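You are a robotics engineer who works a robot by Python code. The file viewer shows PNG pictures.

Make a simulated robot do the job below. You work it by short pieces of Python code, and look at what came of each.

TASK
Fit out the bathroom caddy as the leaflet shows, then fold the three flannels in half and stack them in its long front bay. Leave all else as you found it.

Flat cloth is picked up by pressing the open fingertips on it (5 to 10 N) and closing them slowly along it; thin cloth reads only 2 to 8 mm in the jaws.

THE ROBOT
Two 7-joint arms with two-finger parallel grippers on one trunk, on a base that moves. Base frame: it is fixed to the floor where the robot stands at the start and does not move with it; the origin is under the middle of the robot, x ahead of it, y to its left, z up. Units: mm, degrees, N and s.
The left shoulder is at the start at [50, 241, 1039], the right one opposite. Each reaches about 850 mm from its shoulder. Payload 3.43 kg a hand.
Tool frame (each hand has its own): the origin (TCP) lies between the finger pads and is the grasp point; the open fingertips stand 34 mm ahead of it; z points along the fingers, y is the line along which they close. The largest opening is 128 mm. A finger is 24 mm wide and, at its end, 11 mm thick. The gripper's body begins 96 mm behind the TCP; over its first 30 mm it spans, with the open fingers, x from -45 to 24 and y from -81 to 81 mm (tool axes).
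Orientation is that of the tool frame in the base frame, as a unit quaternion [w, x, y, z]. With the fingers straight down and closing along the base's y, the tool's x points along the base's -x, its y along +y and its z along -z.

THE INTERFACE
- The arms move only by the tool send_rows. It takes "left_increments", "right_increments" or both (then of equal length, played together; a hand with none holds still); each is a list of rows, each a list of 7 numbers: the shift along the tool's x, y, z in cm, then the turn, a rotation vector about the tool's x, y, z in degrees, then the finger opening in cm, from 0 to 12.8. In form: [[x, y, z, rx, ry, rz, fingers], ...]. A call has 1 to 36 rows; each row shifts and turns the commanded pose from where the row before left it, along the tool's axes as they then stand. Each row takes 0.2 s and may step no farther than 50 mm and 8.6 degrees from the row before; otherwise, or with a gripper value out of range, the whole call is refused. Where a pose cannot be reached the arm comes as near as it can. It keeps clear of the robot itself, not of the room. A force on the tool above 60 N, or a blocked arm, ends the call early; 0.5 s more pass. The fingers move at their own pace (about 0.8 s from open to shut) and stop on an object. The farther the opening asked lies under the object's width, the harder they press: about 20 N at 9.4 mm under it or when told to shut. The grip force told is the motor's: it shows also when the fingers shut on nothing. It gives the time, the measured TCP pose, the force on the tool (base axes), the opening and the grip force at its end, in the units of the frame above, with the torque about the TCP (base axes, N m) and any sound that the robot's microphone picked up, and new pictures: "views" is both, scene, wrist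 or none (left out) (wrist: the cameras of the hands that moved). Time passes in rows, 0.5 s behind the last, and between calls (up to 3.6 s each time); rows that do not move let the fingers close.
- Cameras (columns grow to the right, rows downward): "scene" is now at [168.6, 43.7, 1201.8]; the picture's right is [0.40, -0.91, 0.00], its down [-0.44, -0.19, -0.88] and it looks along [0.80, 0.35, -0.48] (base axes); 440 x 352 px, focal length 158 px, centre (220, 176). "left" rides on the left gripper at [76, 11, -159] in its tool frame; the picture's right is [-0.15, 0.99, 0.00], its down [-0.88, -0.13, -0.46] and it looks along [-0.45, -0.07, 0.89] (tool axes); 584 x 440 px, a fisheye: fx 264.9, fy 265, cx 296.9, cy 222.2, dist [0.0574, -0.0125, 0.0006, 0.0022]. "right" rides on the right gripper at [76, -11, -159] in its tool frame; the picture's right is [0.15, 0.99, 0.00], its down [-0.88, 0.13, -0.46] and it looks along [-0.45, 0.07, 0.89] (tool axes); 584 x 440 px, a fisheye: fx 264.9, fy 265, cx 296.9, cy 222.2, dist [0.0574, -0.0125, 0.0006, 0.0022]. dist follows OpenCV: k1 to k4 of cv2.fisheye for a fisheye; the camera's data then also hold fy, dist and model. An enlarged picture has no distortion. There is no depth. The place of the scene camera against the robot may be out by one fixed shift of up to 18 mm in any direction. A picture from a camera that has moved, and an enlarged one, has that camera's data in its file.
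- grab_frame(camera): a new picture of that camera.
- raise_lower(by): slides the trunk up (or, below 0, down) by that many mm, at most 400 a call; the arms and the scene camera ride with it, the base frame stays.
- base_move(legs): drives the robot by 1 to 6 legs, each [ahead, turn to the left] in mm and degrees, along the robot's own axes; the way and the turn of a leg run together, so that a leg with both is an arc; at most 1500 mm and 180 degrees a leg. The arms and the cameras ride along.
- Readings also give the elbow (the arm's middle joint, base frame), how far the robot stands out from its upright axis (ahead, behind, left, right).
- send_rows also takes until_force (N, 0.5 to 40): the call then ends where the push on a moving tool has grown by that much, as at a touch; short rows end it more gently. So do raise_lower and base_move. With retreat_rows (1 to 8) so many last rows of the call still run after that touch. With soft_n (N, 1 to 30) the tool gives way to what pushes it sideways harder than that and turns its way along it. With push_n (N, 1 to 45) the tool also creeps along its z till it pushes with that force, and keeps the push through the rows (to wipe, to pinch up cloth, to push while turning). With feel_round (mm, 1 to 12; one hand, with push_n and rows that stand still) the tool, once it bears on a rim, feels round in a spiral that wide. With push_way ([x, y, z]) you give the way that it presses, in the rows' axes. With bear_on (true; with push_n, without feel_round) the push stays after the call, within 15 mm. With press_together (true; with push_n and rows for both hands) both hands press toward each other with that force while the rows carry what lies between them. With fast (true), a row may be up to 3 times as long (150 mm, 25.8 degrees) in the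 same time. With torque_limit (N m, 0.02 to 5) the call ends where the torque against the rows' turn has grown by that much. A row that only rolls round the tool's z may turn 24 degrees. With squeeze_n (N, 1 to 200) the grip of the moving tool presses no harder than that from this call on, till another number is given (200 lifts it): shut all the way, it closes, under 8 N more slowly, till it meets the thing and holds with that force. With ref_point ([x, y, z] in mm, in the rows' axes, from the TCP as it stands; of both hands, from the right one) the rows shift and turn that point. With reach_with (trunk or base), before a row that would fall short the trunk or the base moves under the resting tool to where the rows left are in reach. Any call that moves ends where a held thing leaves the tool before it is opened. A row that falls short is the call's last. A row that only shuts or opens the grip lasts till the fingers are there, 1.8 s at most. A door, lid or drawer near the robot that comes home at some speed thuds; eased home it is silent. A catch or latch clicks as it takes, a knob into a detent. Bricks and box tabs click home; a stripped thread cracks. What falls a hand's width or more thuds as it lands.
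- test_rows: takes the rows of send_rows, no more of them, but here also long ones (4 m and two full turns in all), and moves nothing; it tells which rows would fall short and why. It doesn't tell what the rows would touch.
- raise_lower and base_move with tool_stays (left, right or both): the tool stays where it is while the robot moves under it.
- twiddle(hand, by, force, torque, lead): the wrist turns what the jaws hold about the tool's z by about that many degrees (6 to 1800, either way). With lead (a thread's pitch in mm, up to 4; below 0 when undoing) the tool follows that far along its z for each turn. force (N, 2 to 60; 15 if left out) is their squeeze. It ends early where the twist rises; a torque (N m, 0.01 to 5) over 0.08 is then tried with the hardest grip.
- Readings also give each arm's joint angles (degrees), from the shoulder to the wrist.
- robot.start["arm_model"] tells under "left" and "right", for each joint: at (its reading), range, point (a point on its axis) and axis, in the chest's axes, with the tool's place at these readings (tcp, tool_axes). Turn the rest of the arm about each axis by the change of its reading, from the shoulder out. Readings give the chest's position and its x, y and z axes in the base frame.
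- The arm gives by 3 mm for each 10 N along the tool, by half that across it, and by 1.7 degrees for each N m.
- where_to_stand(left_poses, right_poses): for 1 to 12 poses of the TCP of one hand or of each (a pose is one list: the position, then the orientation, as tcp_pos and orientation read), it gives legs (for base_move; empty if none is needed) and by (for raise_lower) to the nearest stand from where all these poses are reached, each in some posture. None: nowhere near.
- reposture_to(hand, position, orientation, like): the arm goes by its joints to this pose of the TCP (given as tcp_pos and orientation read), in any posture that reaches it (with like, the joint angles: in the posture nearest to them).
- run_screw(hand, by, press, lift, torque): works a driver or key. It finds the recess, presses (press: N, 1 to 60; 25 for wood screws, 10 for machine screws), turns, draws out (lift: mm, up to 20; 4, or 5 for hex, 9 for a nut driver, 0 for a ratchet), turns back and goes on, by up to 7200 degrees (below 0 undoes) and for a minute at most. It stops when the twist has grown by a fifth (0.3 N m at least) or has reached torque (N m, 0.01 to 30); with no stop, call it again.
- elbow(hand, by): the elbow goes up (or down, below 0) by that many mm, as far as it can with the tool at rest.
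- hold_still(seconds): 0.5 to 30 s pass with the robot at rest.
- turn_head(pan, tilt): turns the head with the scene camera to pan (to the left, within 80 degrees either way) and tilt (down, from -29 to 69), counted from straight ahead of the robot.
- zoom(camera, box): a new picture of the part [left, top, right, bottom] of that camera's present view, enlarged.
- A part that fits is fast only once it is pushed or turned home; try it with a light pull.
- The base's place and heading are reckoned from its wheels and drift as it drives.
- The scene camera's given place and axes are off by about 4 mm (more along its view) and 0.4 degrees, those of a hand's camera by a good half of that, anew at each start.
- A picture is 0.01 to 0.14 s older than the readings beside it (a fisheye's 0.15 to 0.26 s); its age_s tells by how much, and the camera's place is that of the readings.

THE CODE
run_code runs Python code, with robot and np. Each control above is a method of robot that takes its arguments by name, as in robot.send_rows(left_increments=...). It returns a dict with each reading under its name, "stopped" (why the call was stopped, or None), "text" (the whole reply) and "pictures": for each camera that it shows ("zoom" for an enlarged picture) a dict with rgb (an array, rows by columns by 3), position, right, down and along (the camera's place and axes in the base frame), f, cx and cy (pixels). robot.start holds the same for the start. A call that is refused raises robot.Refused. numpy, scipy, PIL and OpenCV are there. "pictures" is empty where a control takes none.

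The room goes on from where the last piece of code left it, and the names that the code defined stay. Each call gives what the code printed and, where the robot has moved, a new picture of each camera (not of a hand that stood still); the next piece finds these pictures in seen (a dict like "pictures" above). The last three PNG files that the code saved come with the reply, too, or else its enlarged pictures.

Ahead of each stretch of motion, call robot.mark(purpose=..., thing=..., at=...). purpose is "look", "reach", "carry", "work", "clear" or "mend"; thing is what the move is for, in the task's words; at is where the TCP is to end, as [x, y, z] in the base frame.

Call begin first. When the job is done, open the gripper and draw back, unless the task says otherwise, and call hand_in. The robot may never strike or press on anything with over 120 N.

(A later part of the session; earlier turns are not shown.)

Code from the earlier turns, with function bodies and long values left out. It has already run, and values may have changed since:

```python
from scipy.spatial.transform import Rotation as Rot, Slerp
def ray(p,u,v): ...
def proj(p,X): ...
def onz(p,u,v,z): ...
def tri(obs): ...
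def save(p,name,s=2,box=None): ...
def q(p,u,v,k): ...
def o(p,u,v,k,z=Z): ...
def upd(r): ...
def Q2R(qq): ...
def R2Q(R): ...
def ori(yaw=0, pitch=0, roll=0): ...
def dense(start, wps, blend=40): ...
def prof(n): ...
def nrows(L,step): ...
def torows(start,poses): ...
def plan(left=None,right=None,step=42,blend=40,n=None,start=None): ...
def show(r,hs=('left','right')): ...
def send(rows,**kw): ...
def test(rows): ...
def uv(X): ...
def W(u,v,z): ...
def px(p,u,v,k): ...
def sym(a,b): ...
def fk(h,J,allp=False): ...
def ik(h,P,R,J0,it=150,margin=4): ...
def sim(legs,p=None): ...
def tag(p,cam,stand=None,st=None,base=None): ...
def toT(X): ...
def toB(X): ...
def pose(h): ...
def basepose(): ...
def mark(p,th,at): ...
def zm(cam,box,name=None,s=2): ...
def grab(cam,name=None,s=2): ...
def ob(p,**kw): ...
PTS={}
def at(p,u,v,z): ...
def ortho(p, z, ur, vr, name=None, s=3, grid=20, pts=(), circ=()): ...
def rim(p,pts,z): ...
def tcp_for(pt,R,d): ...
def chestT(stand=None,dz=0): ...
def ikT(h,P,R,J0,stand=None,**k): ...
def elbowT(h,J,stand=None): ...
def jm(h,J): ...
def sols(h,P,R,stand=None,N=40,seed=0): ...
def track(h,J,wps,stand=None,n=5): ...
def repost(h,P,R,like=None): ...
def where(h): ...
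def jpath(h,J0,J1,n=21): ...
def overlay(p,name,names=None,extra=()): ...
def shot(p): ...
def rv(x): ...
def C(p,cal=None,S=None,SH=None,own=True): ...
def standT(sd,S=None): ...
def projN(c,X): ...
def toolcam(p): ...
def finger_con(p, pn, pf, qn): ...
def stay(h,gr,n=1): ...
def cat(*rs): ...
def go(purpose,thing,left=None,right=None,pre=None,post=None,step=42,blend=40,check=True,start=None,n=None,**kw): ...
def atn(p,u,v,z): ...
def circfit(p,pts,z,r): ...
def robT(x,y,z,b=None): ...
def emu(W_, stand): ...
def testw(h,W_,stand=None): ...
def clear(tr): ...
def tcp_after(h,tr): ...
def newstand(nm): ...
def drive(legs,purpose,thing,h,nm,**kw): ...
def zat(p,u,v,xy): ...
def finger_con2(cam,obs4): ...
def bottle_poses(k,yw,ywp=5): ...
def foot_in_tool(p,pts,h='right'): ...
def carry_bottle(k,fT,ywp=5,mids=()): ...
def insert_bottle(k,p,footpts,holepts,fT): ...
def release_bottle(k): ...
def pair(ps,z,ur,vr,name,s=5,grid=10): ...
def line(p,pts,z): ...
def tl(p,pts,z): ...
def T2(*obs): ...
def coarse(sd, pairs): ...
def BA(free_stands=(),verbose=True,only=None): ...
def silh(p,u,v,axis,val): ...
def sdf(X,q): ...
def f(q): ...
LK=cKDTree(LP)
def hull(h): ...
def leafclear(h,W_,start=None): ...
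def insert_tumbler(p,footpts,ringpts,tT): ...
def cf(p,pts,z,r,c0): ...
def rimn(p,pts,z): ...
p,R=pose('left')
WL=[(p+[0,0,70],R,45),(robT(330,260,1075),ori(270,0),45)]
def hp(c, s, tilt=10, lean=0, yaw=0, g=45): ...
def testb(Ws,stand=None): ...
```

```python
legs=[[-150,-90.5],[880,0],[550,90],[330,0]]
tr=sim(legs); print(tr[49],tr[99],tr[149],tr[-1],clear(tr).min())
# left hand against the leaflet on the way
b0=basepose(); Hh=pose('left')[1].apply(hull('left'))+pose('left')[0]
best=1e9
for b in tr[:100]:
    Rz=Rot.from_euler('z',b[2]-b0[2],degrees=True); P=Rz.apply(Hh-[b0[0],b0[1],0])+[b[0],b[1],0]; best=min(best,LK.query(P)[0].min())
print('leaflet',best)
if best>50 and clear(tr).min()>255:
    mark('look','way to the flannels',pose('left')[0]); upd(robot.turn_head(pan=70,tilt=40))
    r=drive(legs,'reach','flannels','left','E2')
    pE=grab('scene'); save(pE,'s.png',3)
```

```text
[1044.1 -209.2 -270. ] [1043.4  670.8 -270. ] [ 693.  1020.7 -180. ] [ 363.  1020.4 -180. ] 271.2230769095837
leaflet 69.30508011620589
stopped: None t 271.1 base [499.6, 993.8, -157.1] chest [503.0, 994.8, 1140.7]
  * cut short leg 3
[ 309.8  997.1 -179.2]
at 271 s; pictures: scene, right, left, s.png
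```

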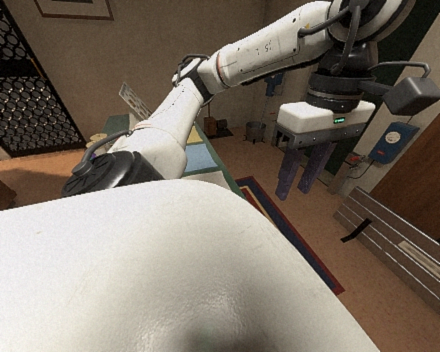

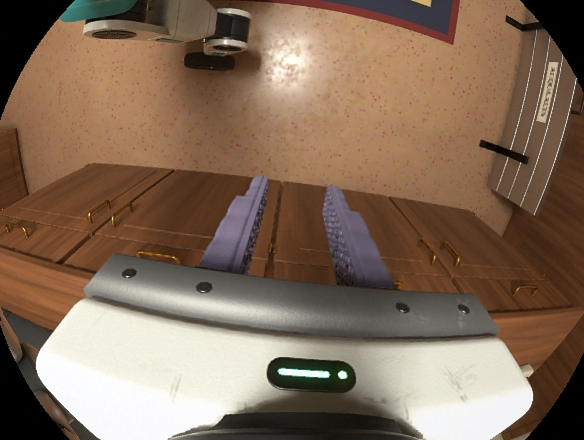

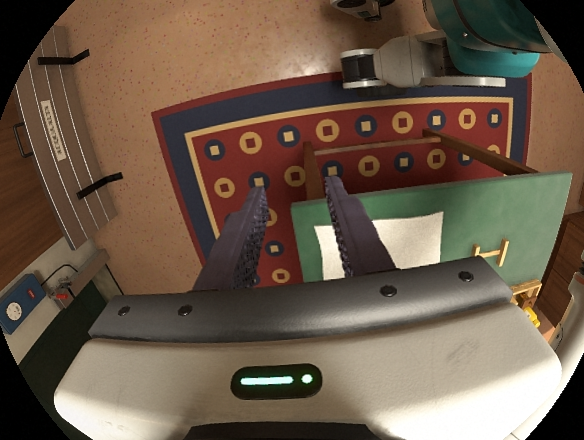

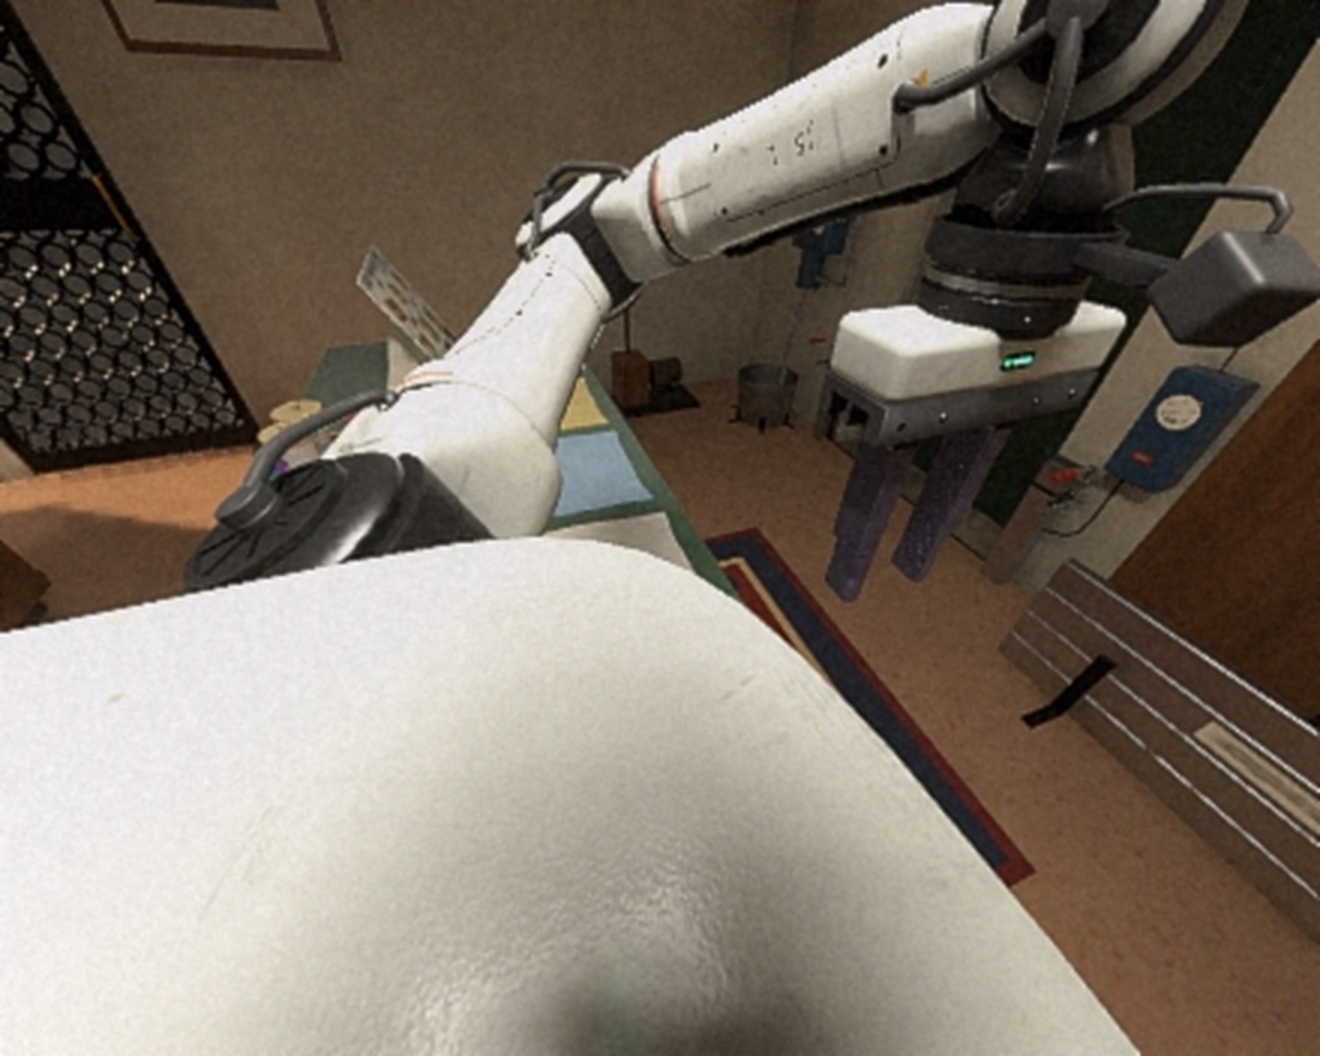

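```python
pl=grab('left'); save(pl,'l.png',2); print(pl.get('k'))
print({k:np.round(v) for k,v in PTS.items()})
```

```text
2
{'cFLb': array([360., 343., 800.]), 'cFLt': array([359., 343., 862.]), 'cMLt': array([536., 343., 862.]), 'cRLb': array([658., 343., 800.]), 'cRLt': array([658., 343., 826.]), 'h1': array([340., 476., 823.]), 'h2': array([530., 475., 823.]), 'k1': array([389., 510., 815.]), 'k2': array([399., 510., 814.]), 'k3': array([398., 510., 800.]), 'k4': array([473., 510., 815.]), 'k5': array([482., 510., 814.]), 'p1': array([594., 320., 863.]), 'p2': array([595., 130., 864.]), 'r1': array([329., 500., 823.]), 'r2': array([329., 452., 823.]), 'r3': array([542., 498., 823.]), 'r4': array([541., 451., 823.]), 'cFRt': array([360., -55., 826.]), 'cRRt': array([659., -54., 826.]), 's1': array([594., 320., 847.]), 's2': array([595., 130., 847.]), 'teal': array([392., 602., 901.]), 'cFRb': array([359., -55., 800.]), 'cFRh': array([360.,  41., 862.]), 'cMRt': array([536.,  41., 862.]), 'lbL1': array([360., 269., 850.]), 'lbL2': array([359., 269., 823.]), 'lbR1': array([359., 109., 850.]), 'lbR2': array([358., 109., 823.]), 'tealR': array([594., 202., 911.]), 'pink': array([ 177., -266.,  900.]), 'purple': array([  61., -580.,  900.]), 'yellow': array([  81., -484.,  901.]), 'b1': array([ 598., -315.,  853.]), 'b1b': array([ 599., -315.,  800.]), 'b2': array([ 572., -335.,  853.]), 'b3': array([ 623., -401.,  853.]), 'b4': array([ 649., -381.,  853.]), 'b4b': array([ 649., -381.,  800.]), 'knob1': array([ 597., -189.,  827.]), 'lfoot': array([ 499., -159.,  802.]), 'tRR': array([ 684., -679.,  800.]), 'knob2': array([ 598., -508.,  827.]), 'lfoot2': array([ 510., -580.,  800.])}
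at 271 s; pictures: l.png
```

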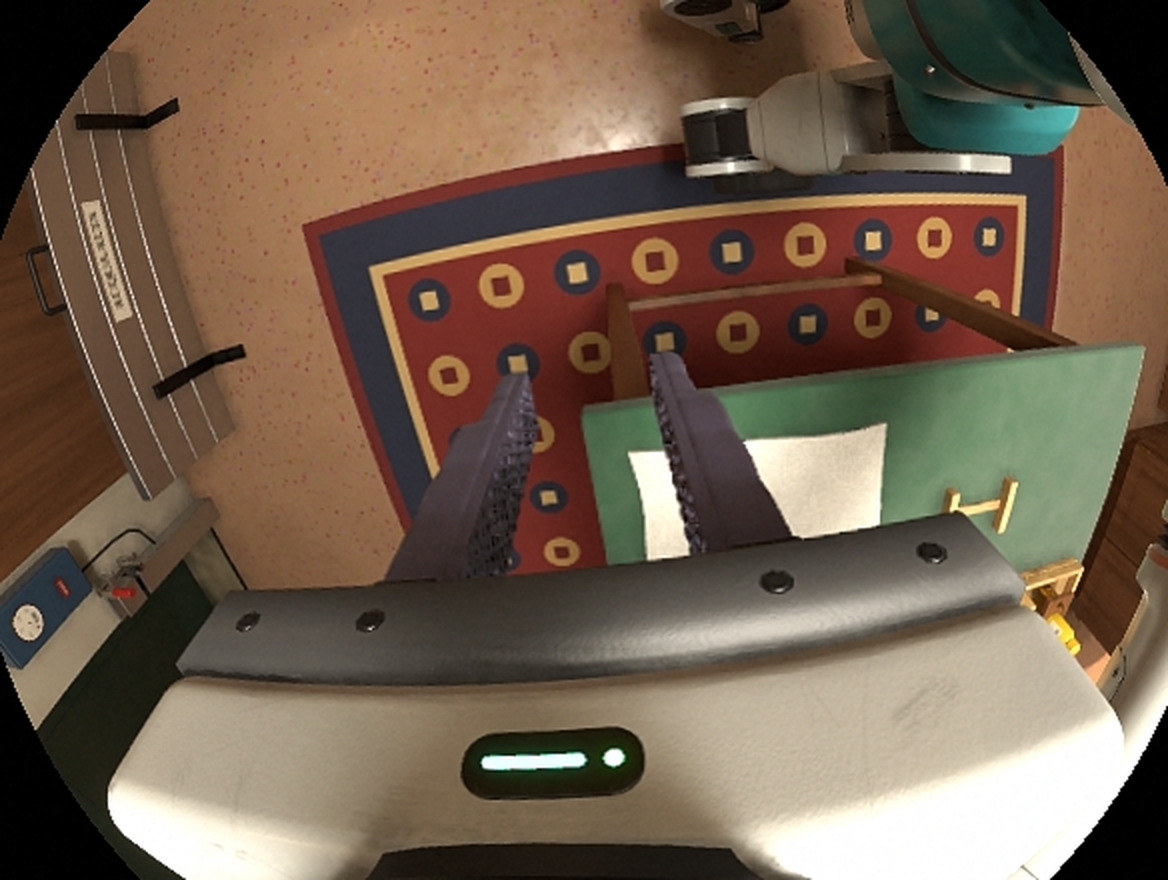

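```python
for nm,(u,v,z) in dict(tFL=(582,415,800),tRL=(1143,351,800),cRLt=(1083,561,826),k1=(947,493,815),k5=(1018,481,815),w1=(629,452,802),w2=(886,423,802)).items(): print(nm,at(pl,u,v,z))
coarse('E2',[(pl,1083,561,PTS['cRLt']),(pl,947,493,PTS['k1']),(pl,1018,481,PTS['k5'])]); print(basepose())
for nm,(u,v,z) in dict(tFL=(582,415,800),tRL=(1143,351,800),cRLt=(1083,561,826),k1=(947,493,815),k5=(1018,481,815),w1=(629,452,802),w2=(886,423,802)).items(): print(nm,at(pl,u,v,z))
```

```text
tFL [-40.6 622.5 800. ]
tRL [625.8 625.  800. ]
cRLt [597.7 338.7 826. ]
k1 [328.3 491.  815. ]
k5 [429.7 488.8 815. ]
w1 [ -3.5 581.  802. ]
w2 [248.  577.1 802. ]
coarse [ 50.5 149.3  -7.5] 7.257379506413713
[ 385.8 1016.6 -181.1]
tFL [ 23.2 653.9 800. ]
tRL [689.3 634.3 800. ]
cRLt [651.7 349.1 826. ]
k1 [387.6 510.3 815. ]
k5 [488.8 504.6 815. ]
w1 [ 58.9 611.2 802. ]
w2 [310.1 599.  802. ]
at 271 s; pictures: none, as the robot has not moved
```

```python
coarse('E2',[(pl,1083,561,PTS['cRLt']),(pl,947,493,PTS['k1']),(pl,1018,481,PTS['k5']),(pl,582,415,[20,645,800]),(pl,1143,351,[684,645,800])]); print(basepose())
b=basepose()
legs=[[b[0]-35,0],[550,-90-b[2] if b[2]<0 else 270-b[2]],[300,0]]
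tr=sim(legs); print(legs,tr[49],tr[99],tr[-1],clear(tr).min())
```

```text
coarse [ 38.5 148.2  -6.3] 10.394710289958539
[ 373.9 1015.6 -179.9]
[[np.float64(338.8506904476418), 0], [550, np.float64(89.85070029972817)], [300, 0]] [  35.  1014.7 -179.9] [-314.8  664.   -90. ] [-314.8  364.   -90. ] 334.82196914177365
at 271 s; pictures: none, as the robot has not moved
```

```python
legs=[[335,0],[550,89.9],[375,0],[110,90]]
tr=sim(legs); print(tr[-1],clear(tr).min())
r=drive(legs,'reach','flannels','left','F0')
mark('look','flannels',pose('left')[0]); upd(robot.turn_head(pan=0,tilt=48))
pF=grab('scene','s.png',3)
```

```text
[-240.4  218.9    0. ] 260.3653880980529
stopped: None t 282.8 base [216.7, 7.0, 17.8] chest [215.5, 5.9, 1140.7]
  * cut short leg 2
[-268.7  215.    -5. ]
at 285 s; pictures: scene, right, left, s.png
```

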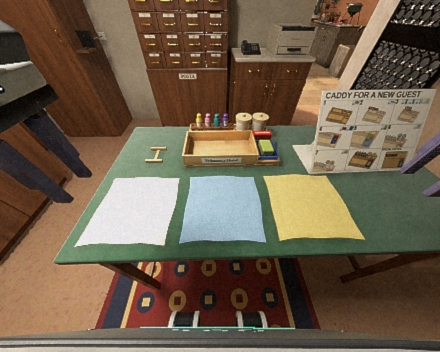

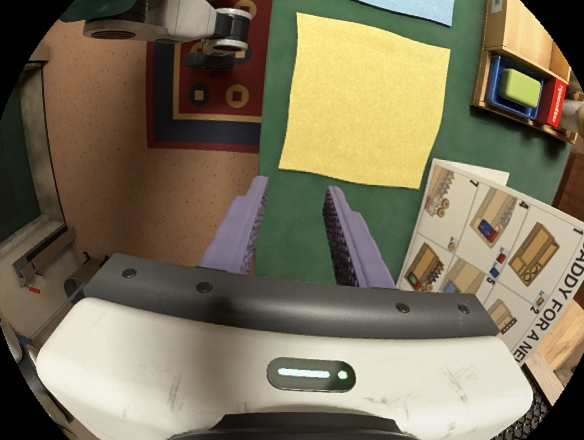

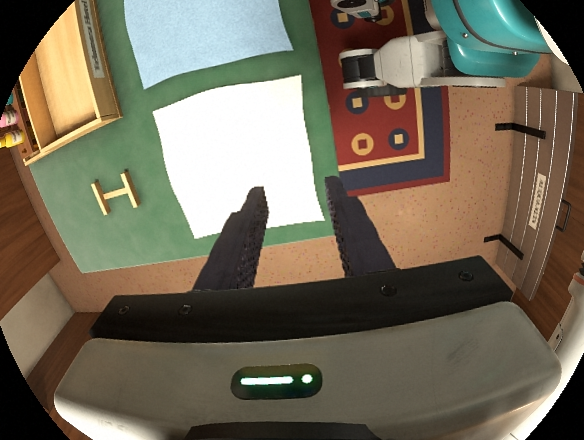

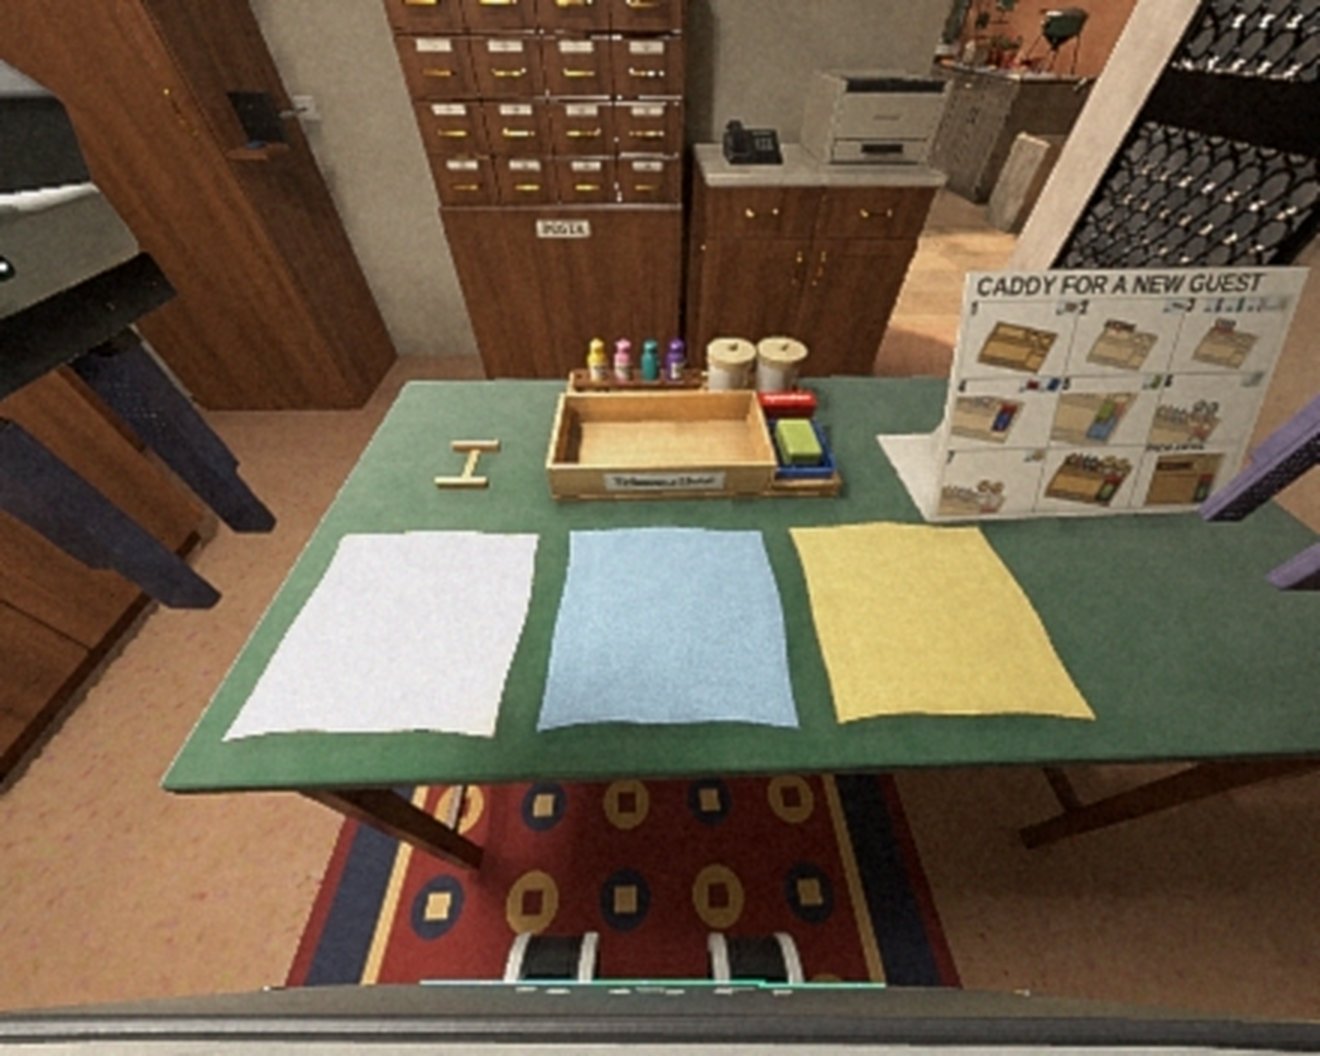

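```python
coarse('F0',[(pF,547,463,PTS['cFLt']),(pF,775,461,PTS['cFRh']),(pF,840,495,PTS['cFRb']),(pF,563,392,PTS['cMLt']),(pF,162,786,[20,648,800]),(pF,408,381,[684,648,800])]); print(basepose())
for nm,P in dict(white=[(223,740),(493,738),(539,535),(342,536)],blue=[(538,731),(799,727),(761,531),(571,531)],yellow=[(840,723),(1096,718),(979,528),(789,528)]).items():
    Q=np.array([at(pF,u,v,803)[:2] for u,v in P]); print(nm,Q.round().tolist(),Q.mean(0),np.linalg.norm(Q-np.roll(Q,1,0),axis=1))
zA=zm('scene',[175,105,290,175],'z.png',3)
zB=zm('scene',[340,138,412,180],'z2.png',3)
```

```text
coarse [-63.3 228.6  -4. ] 8.349749746035116
[-278.6  229.7   -2.7]
white [[48.0, 617.0], [40.0, 368.0], [294.0, 357.0], [301.0, 610.0]] [170.6 488. ] [252.8 249.7 254.  252.7]
blue [[44.0, 326.0], [38.0, 78.0], [290.0, 67.0], [299.0, 316.0]] [167.9 197. ] [254.8 248.5 252.4 249.3]
yellow [[40.0, 38.0], [34.0, -214.0], [285.0, -224.0], [294.0, 29.0]] [163.4 -93. ] [254.2 251.7 250.7 253.7]
at 285 s; pictures: z.png, z2.png
```

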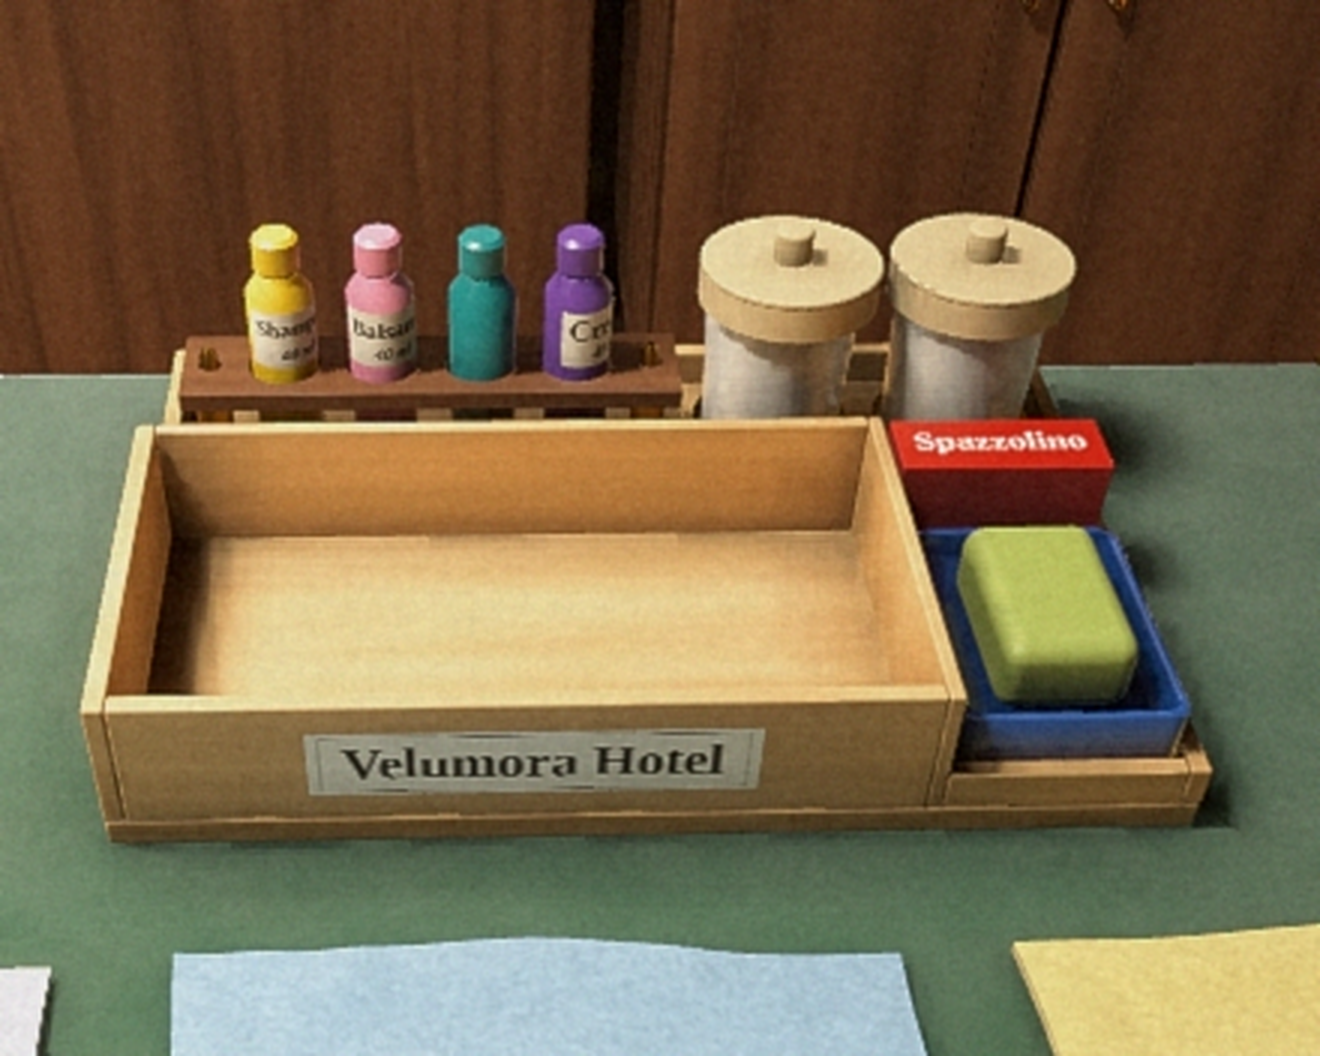

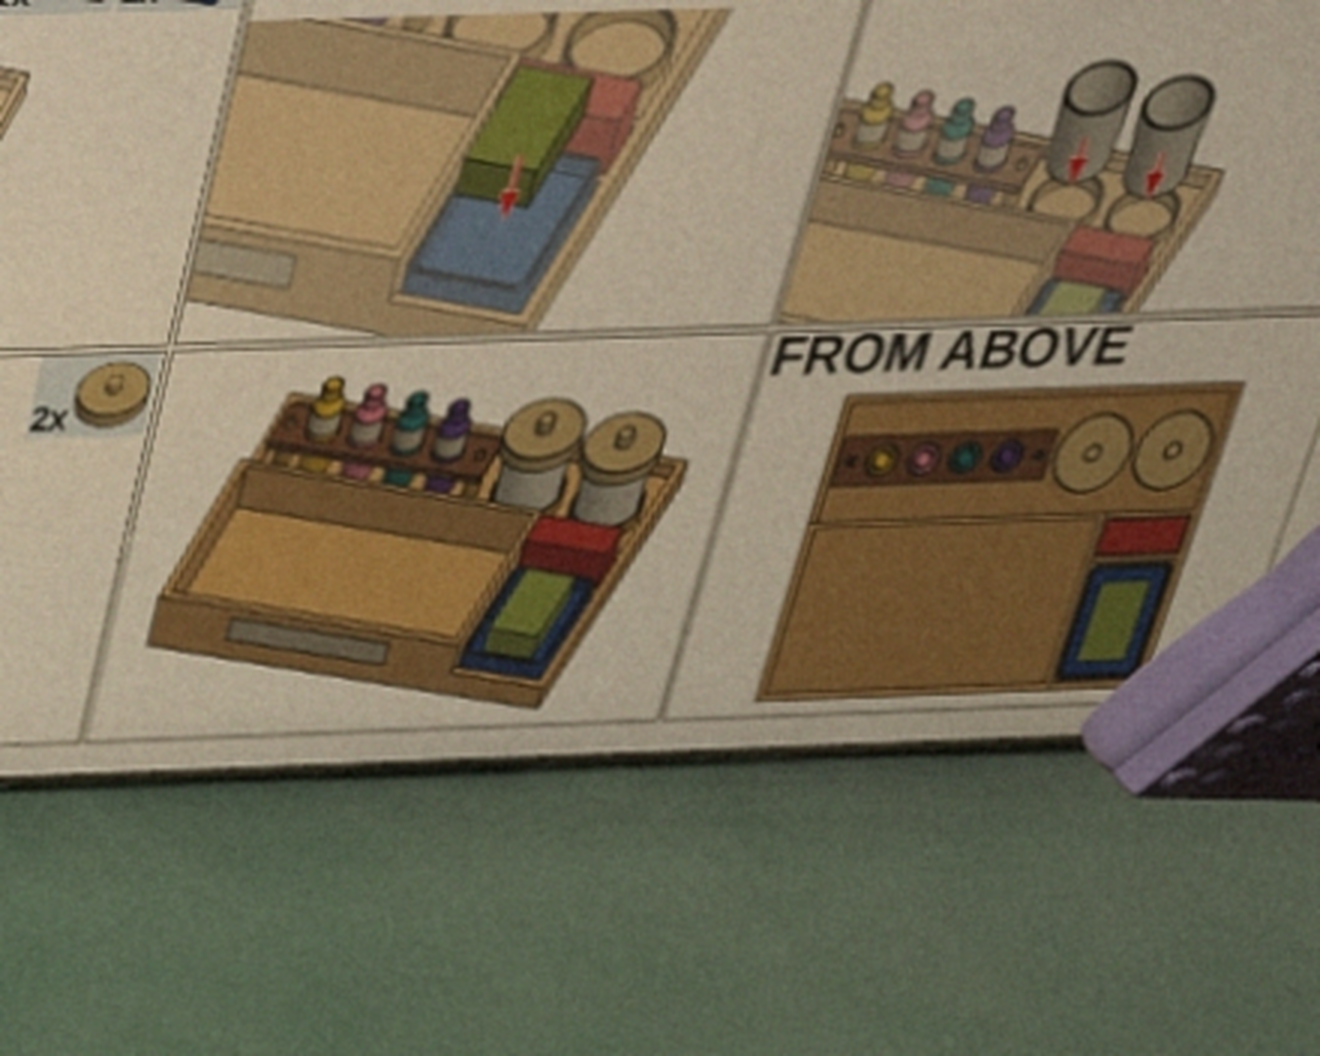

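```python
zB=zm('scene',[388,96,436,128],'z2.png',3)
zC=zm('scene',[345,147,381,171],'z3.png',3)
zD=zm('scene',[312,84,440,178],'z4.png',3)
```

```text
at 285 s; pictures: z2.png, z3.png, z4.png
```

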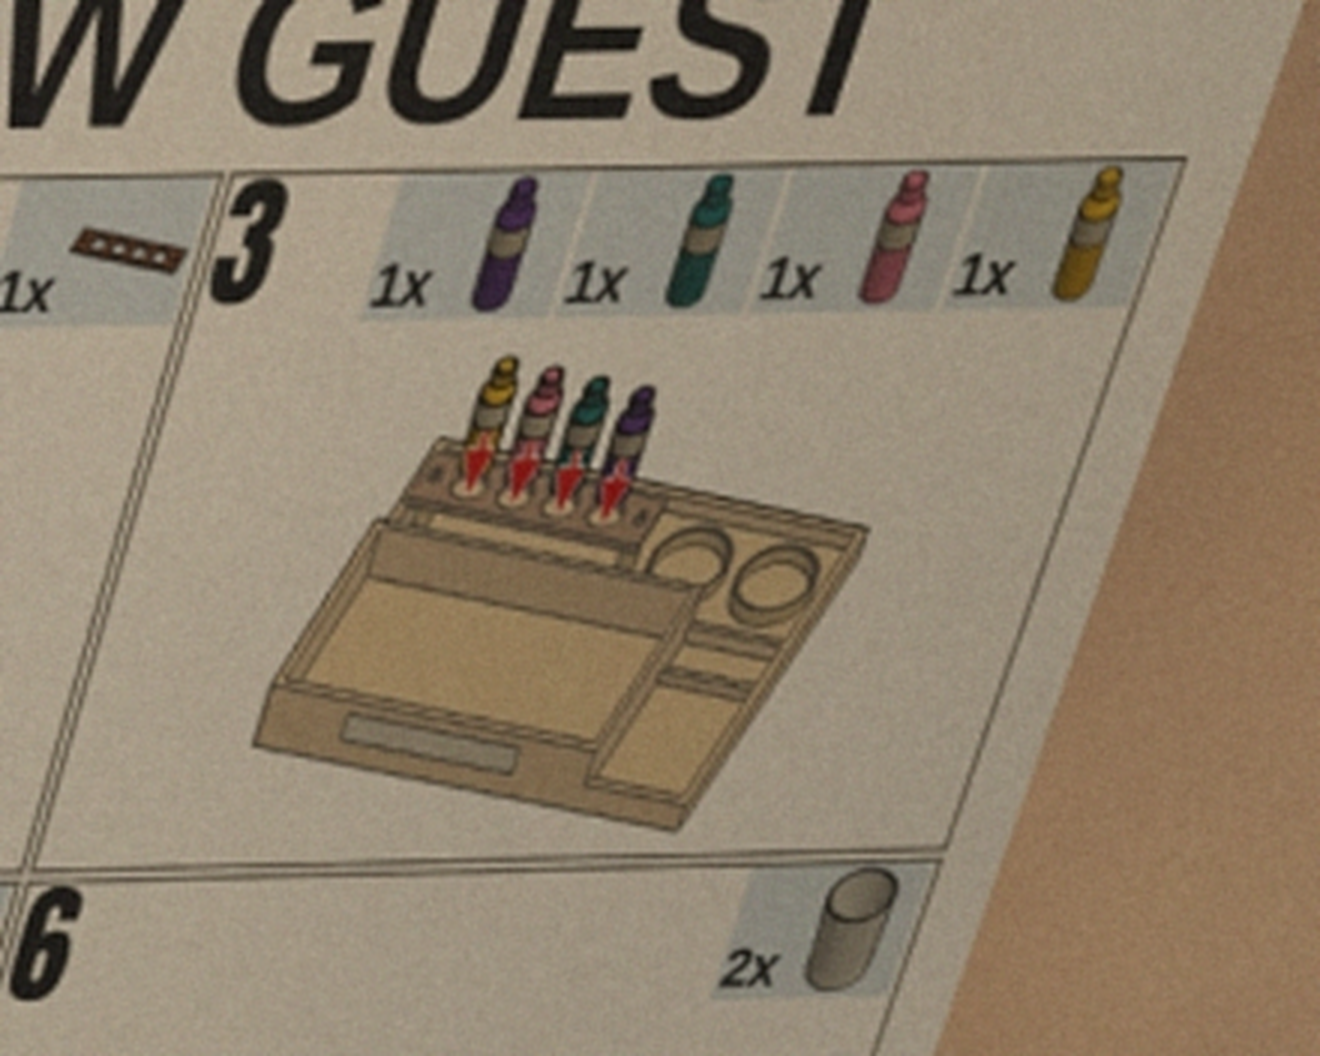

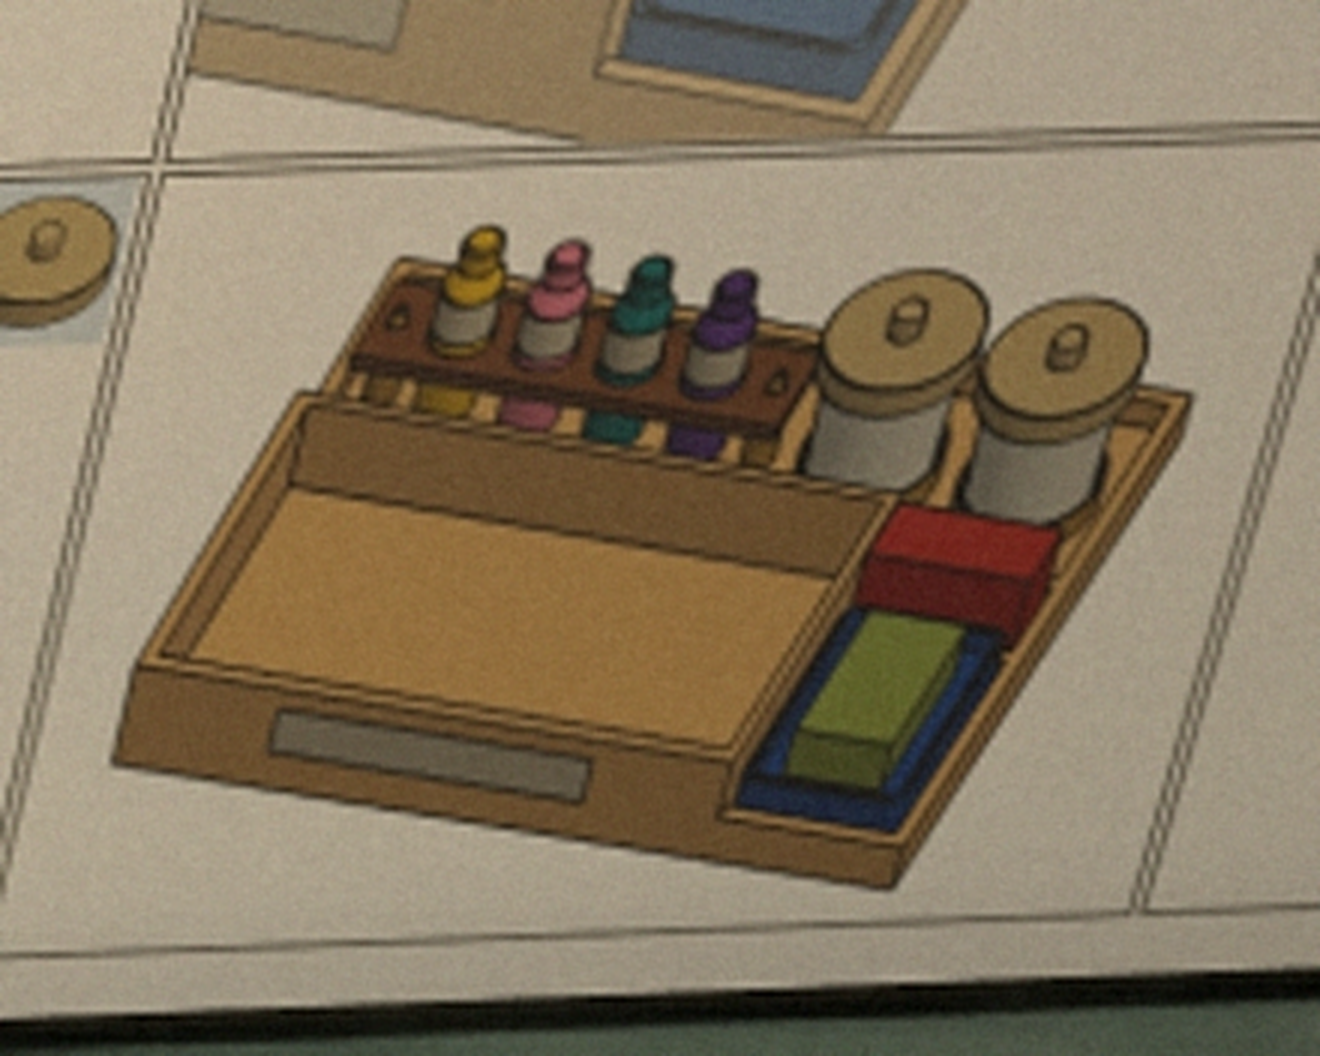

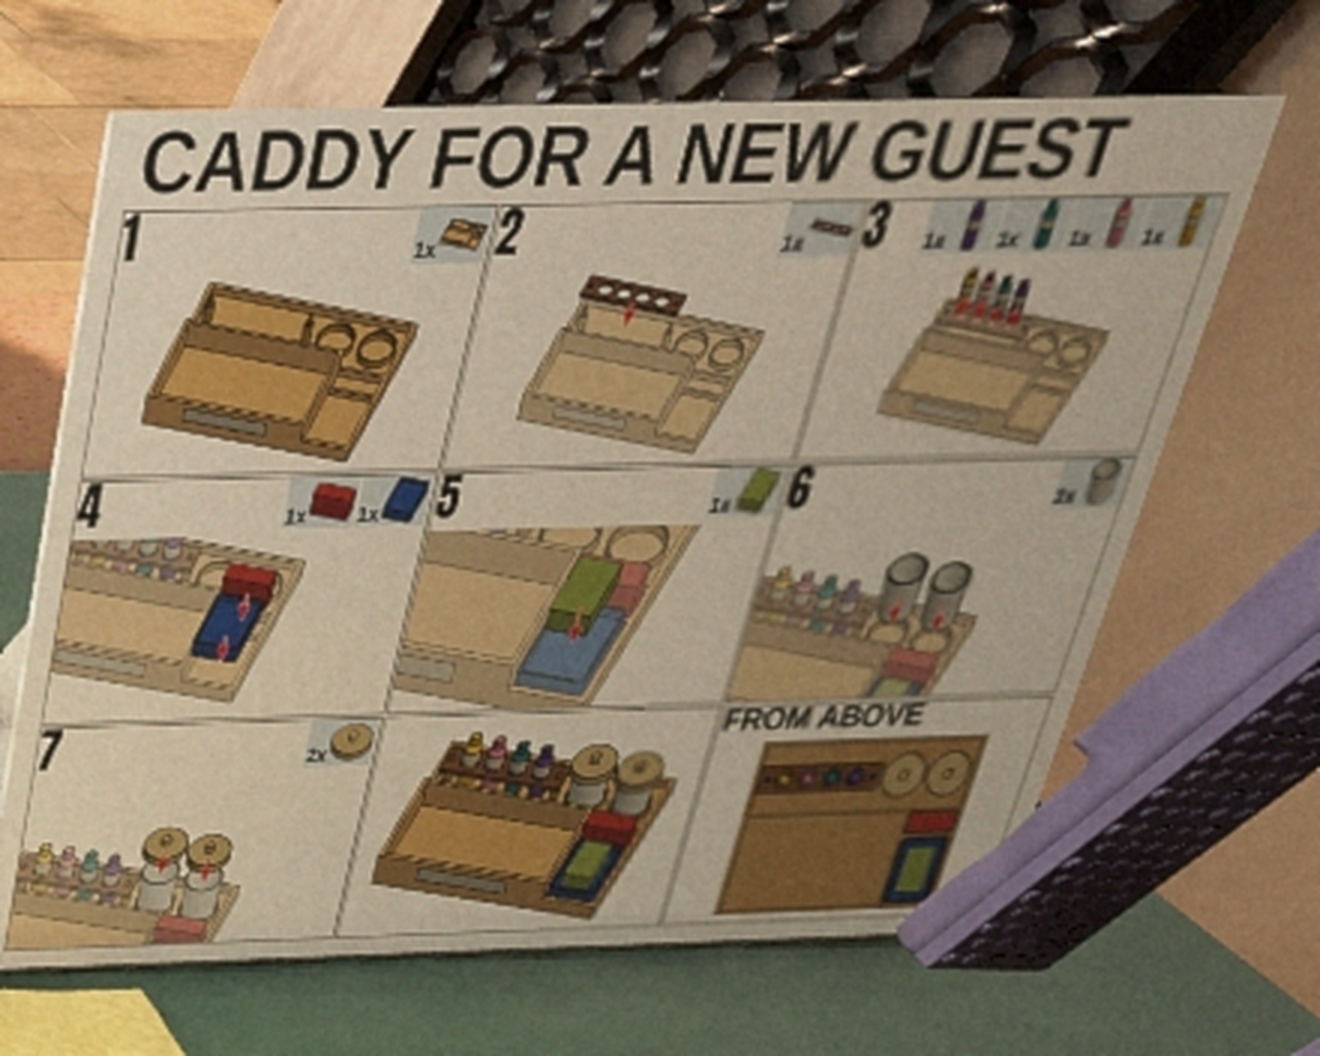

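```python
coarse('F0',[(zA,81,712,PTS['cFLt']),(zA,111,841,PTS['cFLb']),(zA,966,699,PTS['cFRh']),(zA,1195,824,PTS['cFRb']),(zA,1212,768,PTS['cFRt']),(zA,135,426,PTS['cMLt']),(zA,884,417,PTS['cMRt']),(zA,304,735,PTS['lbL1']),(zA,764,729,PTS['lbR1'])]); print(basepose())
for nm,P in dict(white=[(223,740),(493,738),(539,535),(342,536)],blue=[(538,731),(799,727),(761,531),(571,531)],yellow=[(840,723),(1096,718),(979,528),(789,528)]).items():
    Q=np.array([at(pF,u,v,803)[:2] for u,v in P]); print(nm,Q.round().tolist(),Q.mean(0),np.linalg.norm(Q-np.roll(Q,1,0),axis=1))
print(at(pF,162,786,800),at(pF,1319,752,800))
b=basepose(); legs=[[-165-b[0],-b[2]]]; tr=sim(legs); print(legs,tr[-1])
for h in ('left','right'):
    Hh=pose(h)[1].apply(hull(h))+pose(h)[0]; Rz=Rot.from_euler('z',tr[-1][2]-b[2],degrees=True); P=Rz.apply(Hh-[b[0],b[1],0])+[tr[-1][0],tr[-1][1],0]; print(h,LK.query(P)[0].min())
```

```text
coarse [-57.9 221.2  -3.5] 1.4095940665923266
[-273.2  222.2   -2.1]
white [[50.0, 613.0], [44.0, 363.0], [298.0, 356.0], [302.0, 608.0]] [173.4 485. ] [252.8 249.7 254.  252.7]
blue [[49.0, 322.0], [45.0, 74.0], [297.0, 66.0], [304.0, 315.0]] [173.5 194.1] [254.8 248.5 252.4 249.3]
yellow [[47.0, 33.0], [44.0, -218.0], [295.0, -226.0], [301.0, 27.0]] [172. -96.] [254.2 251.7 250.7 253.7]
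[ 12.8 646.1 800. ] [   7.8 -411.7  800. ]
[[np.float64(108.20175470951278), np.float64(2.1098877221563184)]] [-165.   220.2    0. ]
left 627.0547427393681
right 178.40535678637485
at 285 s; pictures: none, as the robot has not moved
```

```python
for sd in ((-168,218,-2.1,1140),(-168,216,-5,1140),(-168,218,-2.1,1180)):
  print(sd)
  for vc in (194,-96,485):
    Ws=[hp([173,vc,900],88),hp([173,vc,803],88),hp([173,vc,900],88),hp([200,vc+(191-vc)*.3,980],88),hp([300,191,1010],88,10,10),hp([515,191,1000],88,10,20),hp([515,191,930],88,10,20),hp([400,191,822],88,10,5),hp([400,191,950],88,10,5)]
    print(vc,testb(Ws,sd)[:420])
```

```text
(-168, 218, -2.1, 1140)
194 every row is in reach
-96 every row is in reach
485 every row is in reach
(-168, 216, -5, 1140)
194 every row is in reach
-96 every row is in reach
485 every row is in reach
(-168, 218, -2.1, 1180)
194 every row is in reach
-96 every row is in reach
485 every row is in reach
at 285 s; pictures: scene
```

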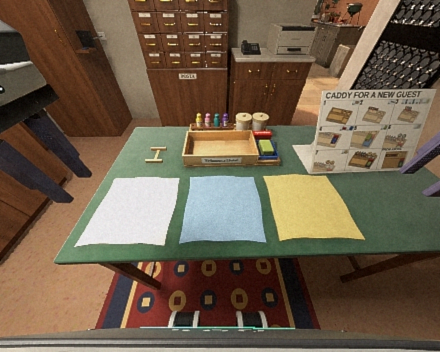

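```python
r=drive([[105,0]],'reach','flannels','left','F')
pF=grab('scene','s.png',3)
zA=zm('scene',[165,115,300,215],'z.png',3)
```

```text
stopped: None t 286.1 base [311.3, 35.9, 17.9] chest [314.9, 37.9, 1140.7]
[-174.4  217.1   -2. ]
at 286 s; pictures: scene, right, left, s.png, z.png
```

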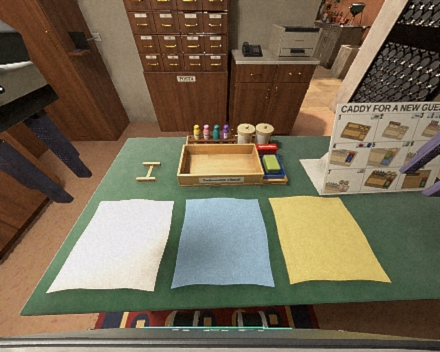

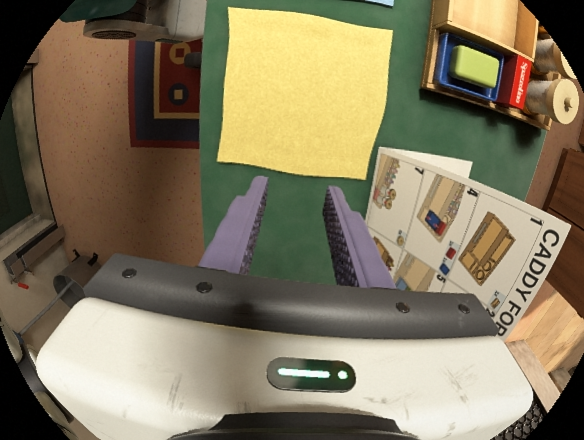

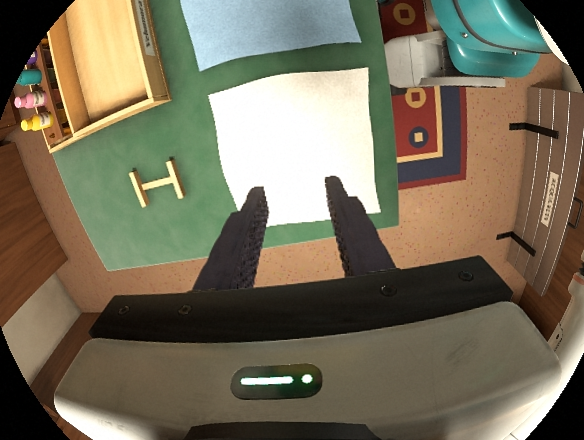

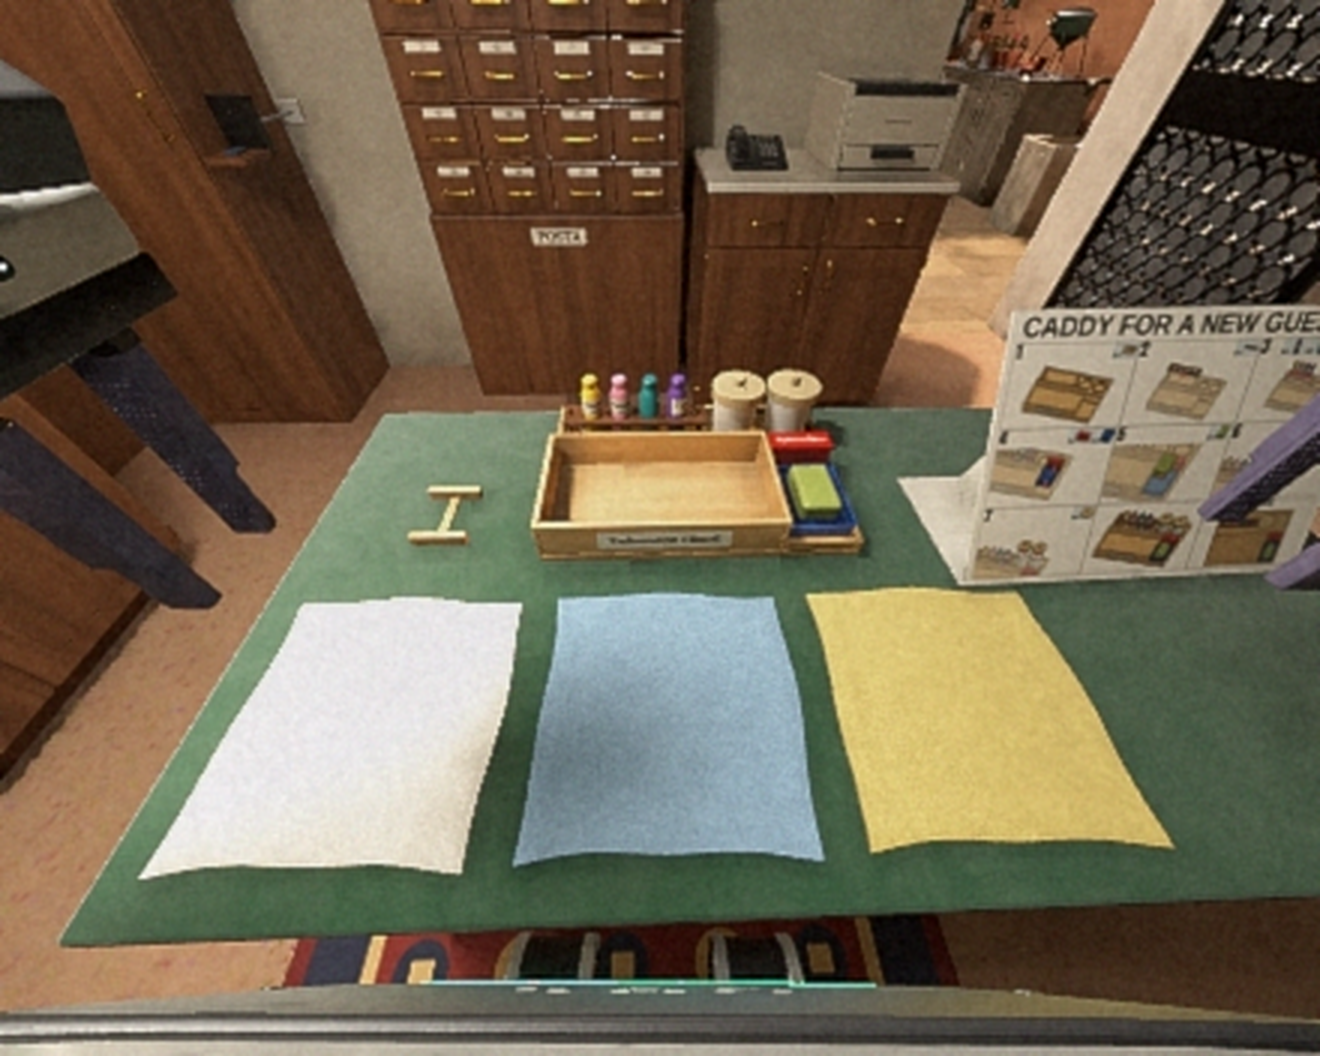

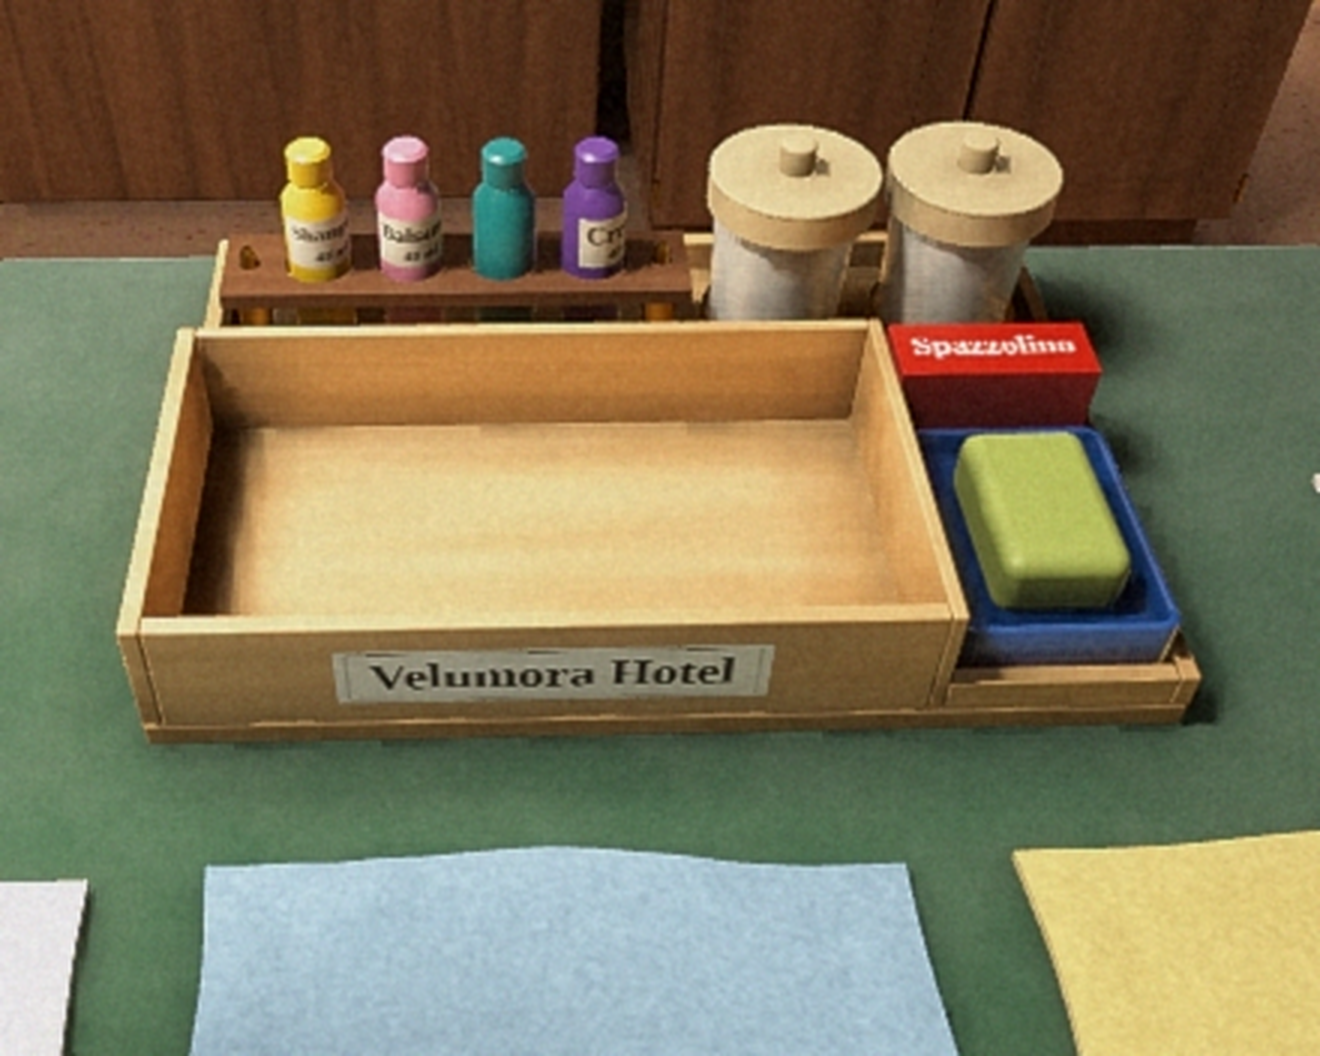

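```python
coarse('F',[(zA,116,634,PTS['cFLt']),(zA,148,742,PTS['cFLb']),(zA,968,617,PTS['cFRh']),(zA,1182,723,PTS['cFRb']),(zA,1201,678,PTS['cFRt']),(zA,178,328,PTS['cMLt']),(zA,881,319,PTS['cMRt']),(zA,332,654,PTS['lbL1']),(zA,774,644,PTS['lbR1'])]); print(basepose())
zl=zm('left',[40,0,250,170],'l.png',2); zr=zm('right',[340,0,550,190],'r.png',2)
```

```text
coarse [-58.1 213.8  -3.4] 1.44037862754476
[-174.5  215.7   -2. ]
at 286 s; pictures: l.png, r.png
```

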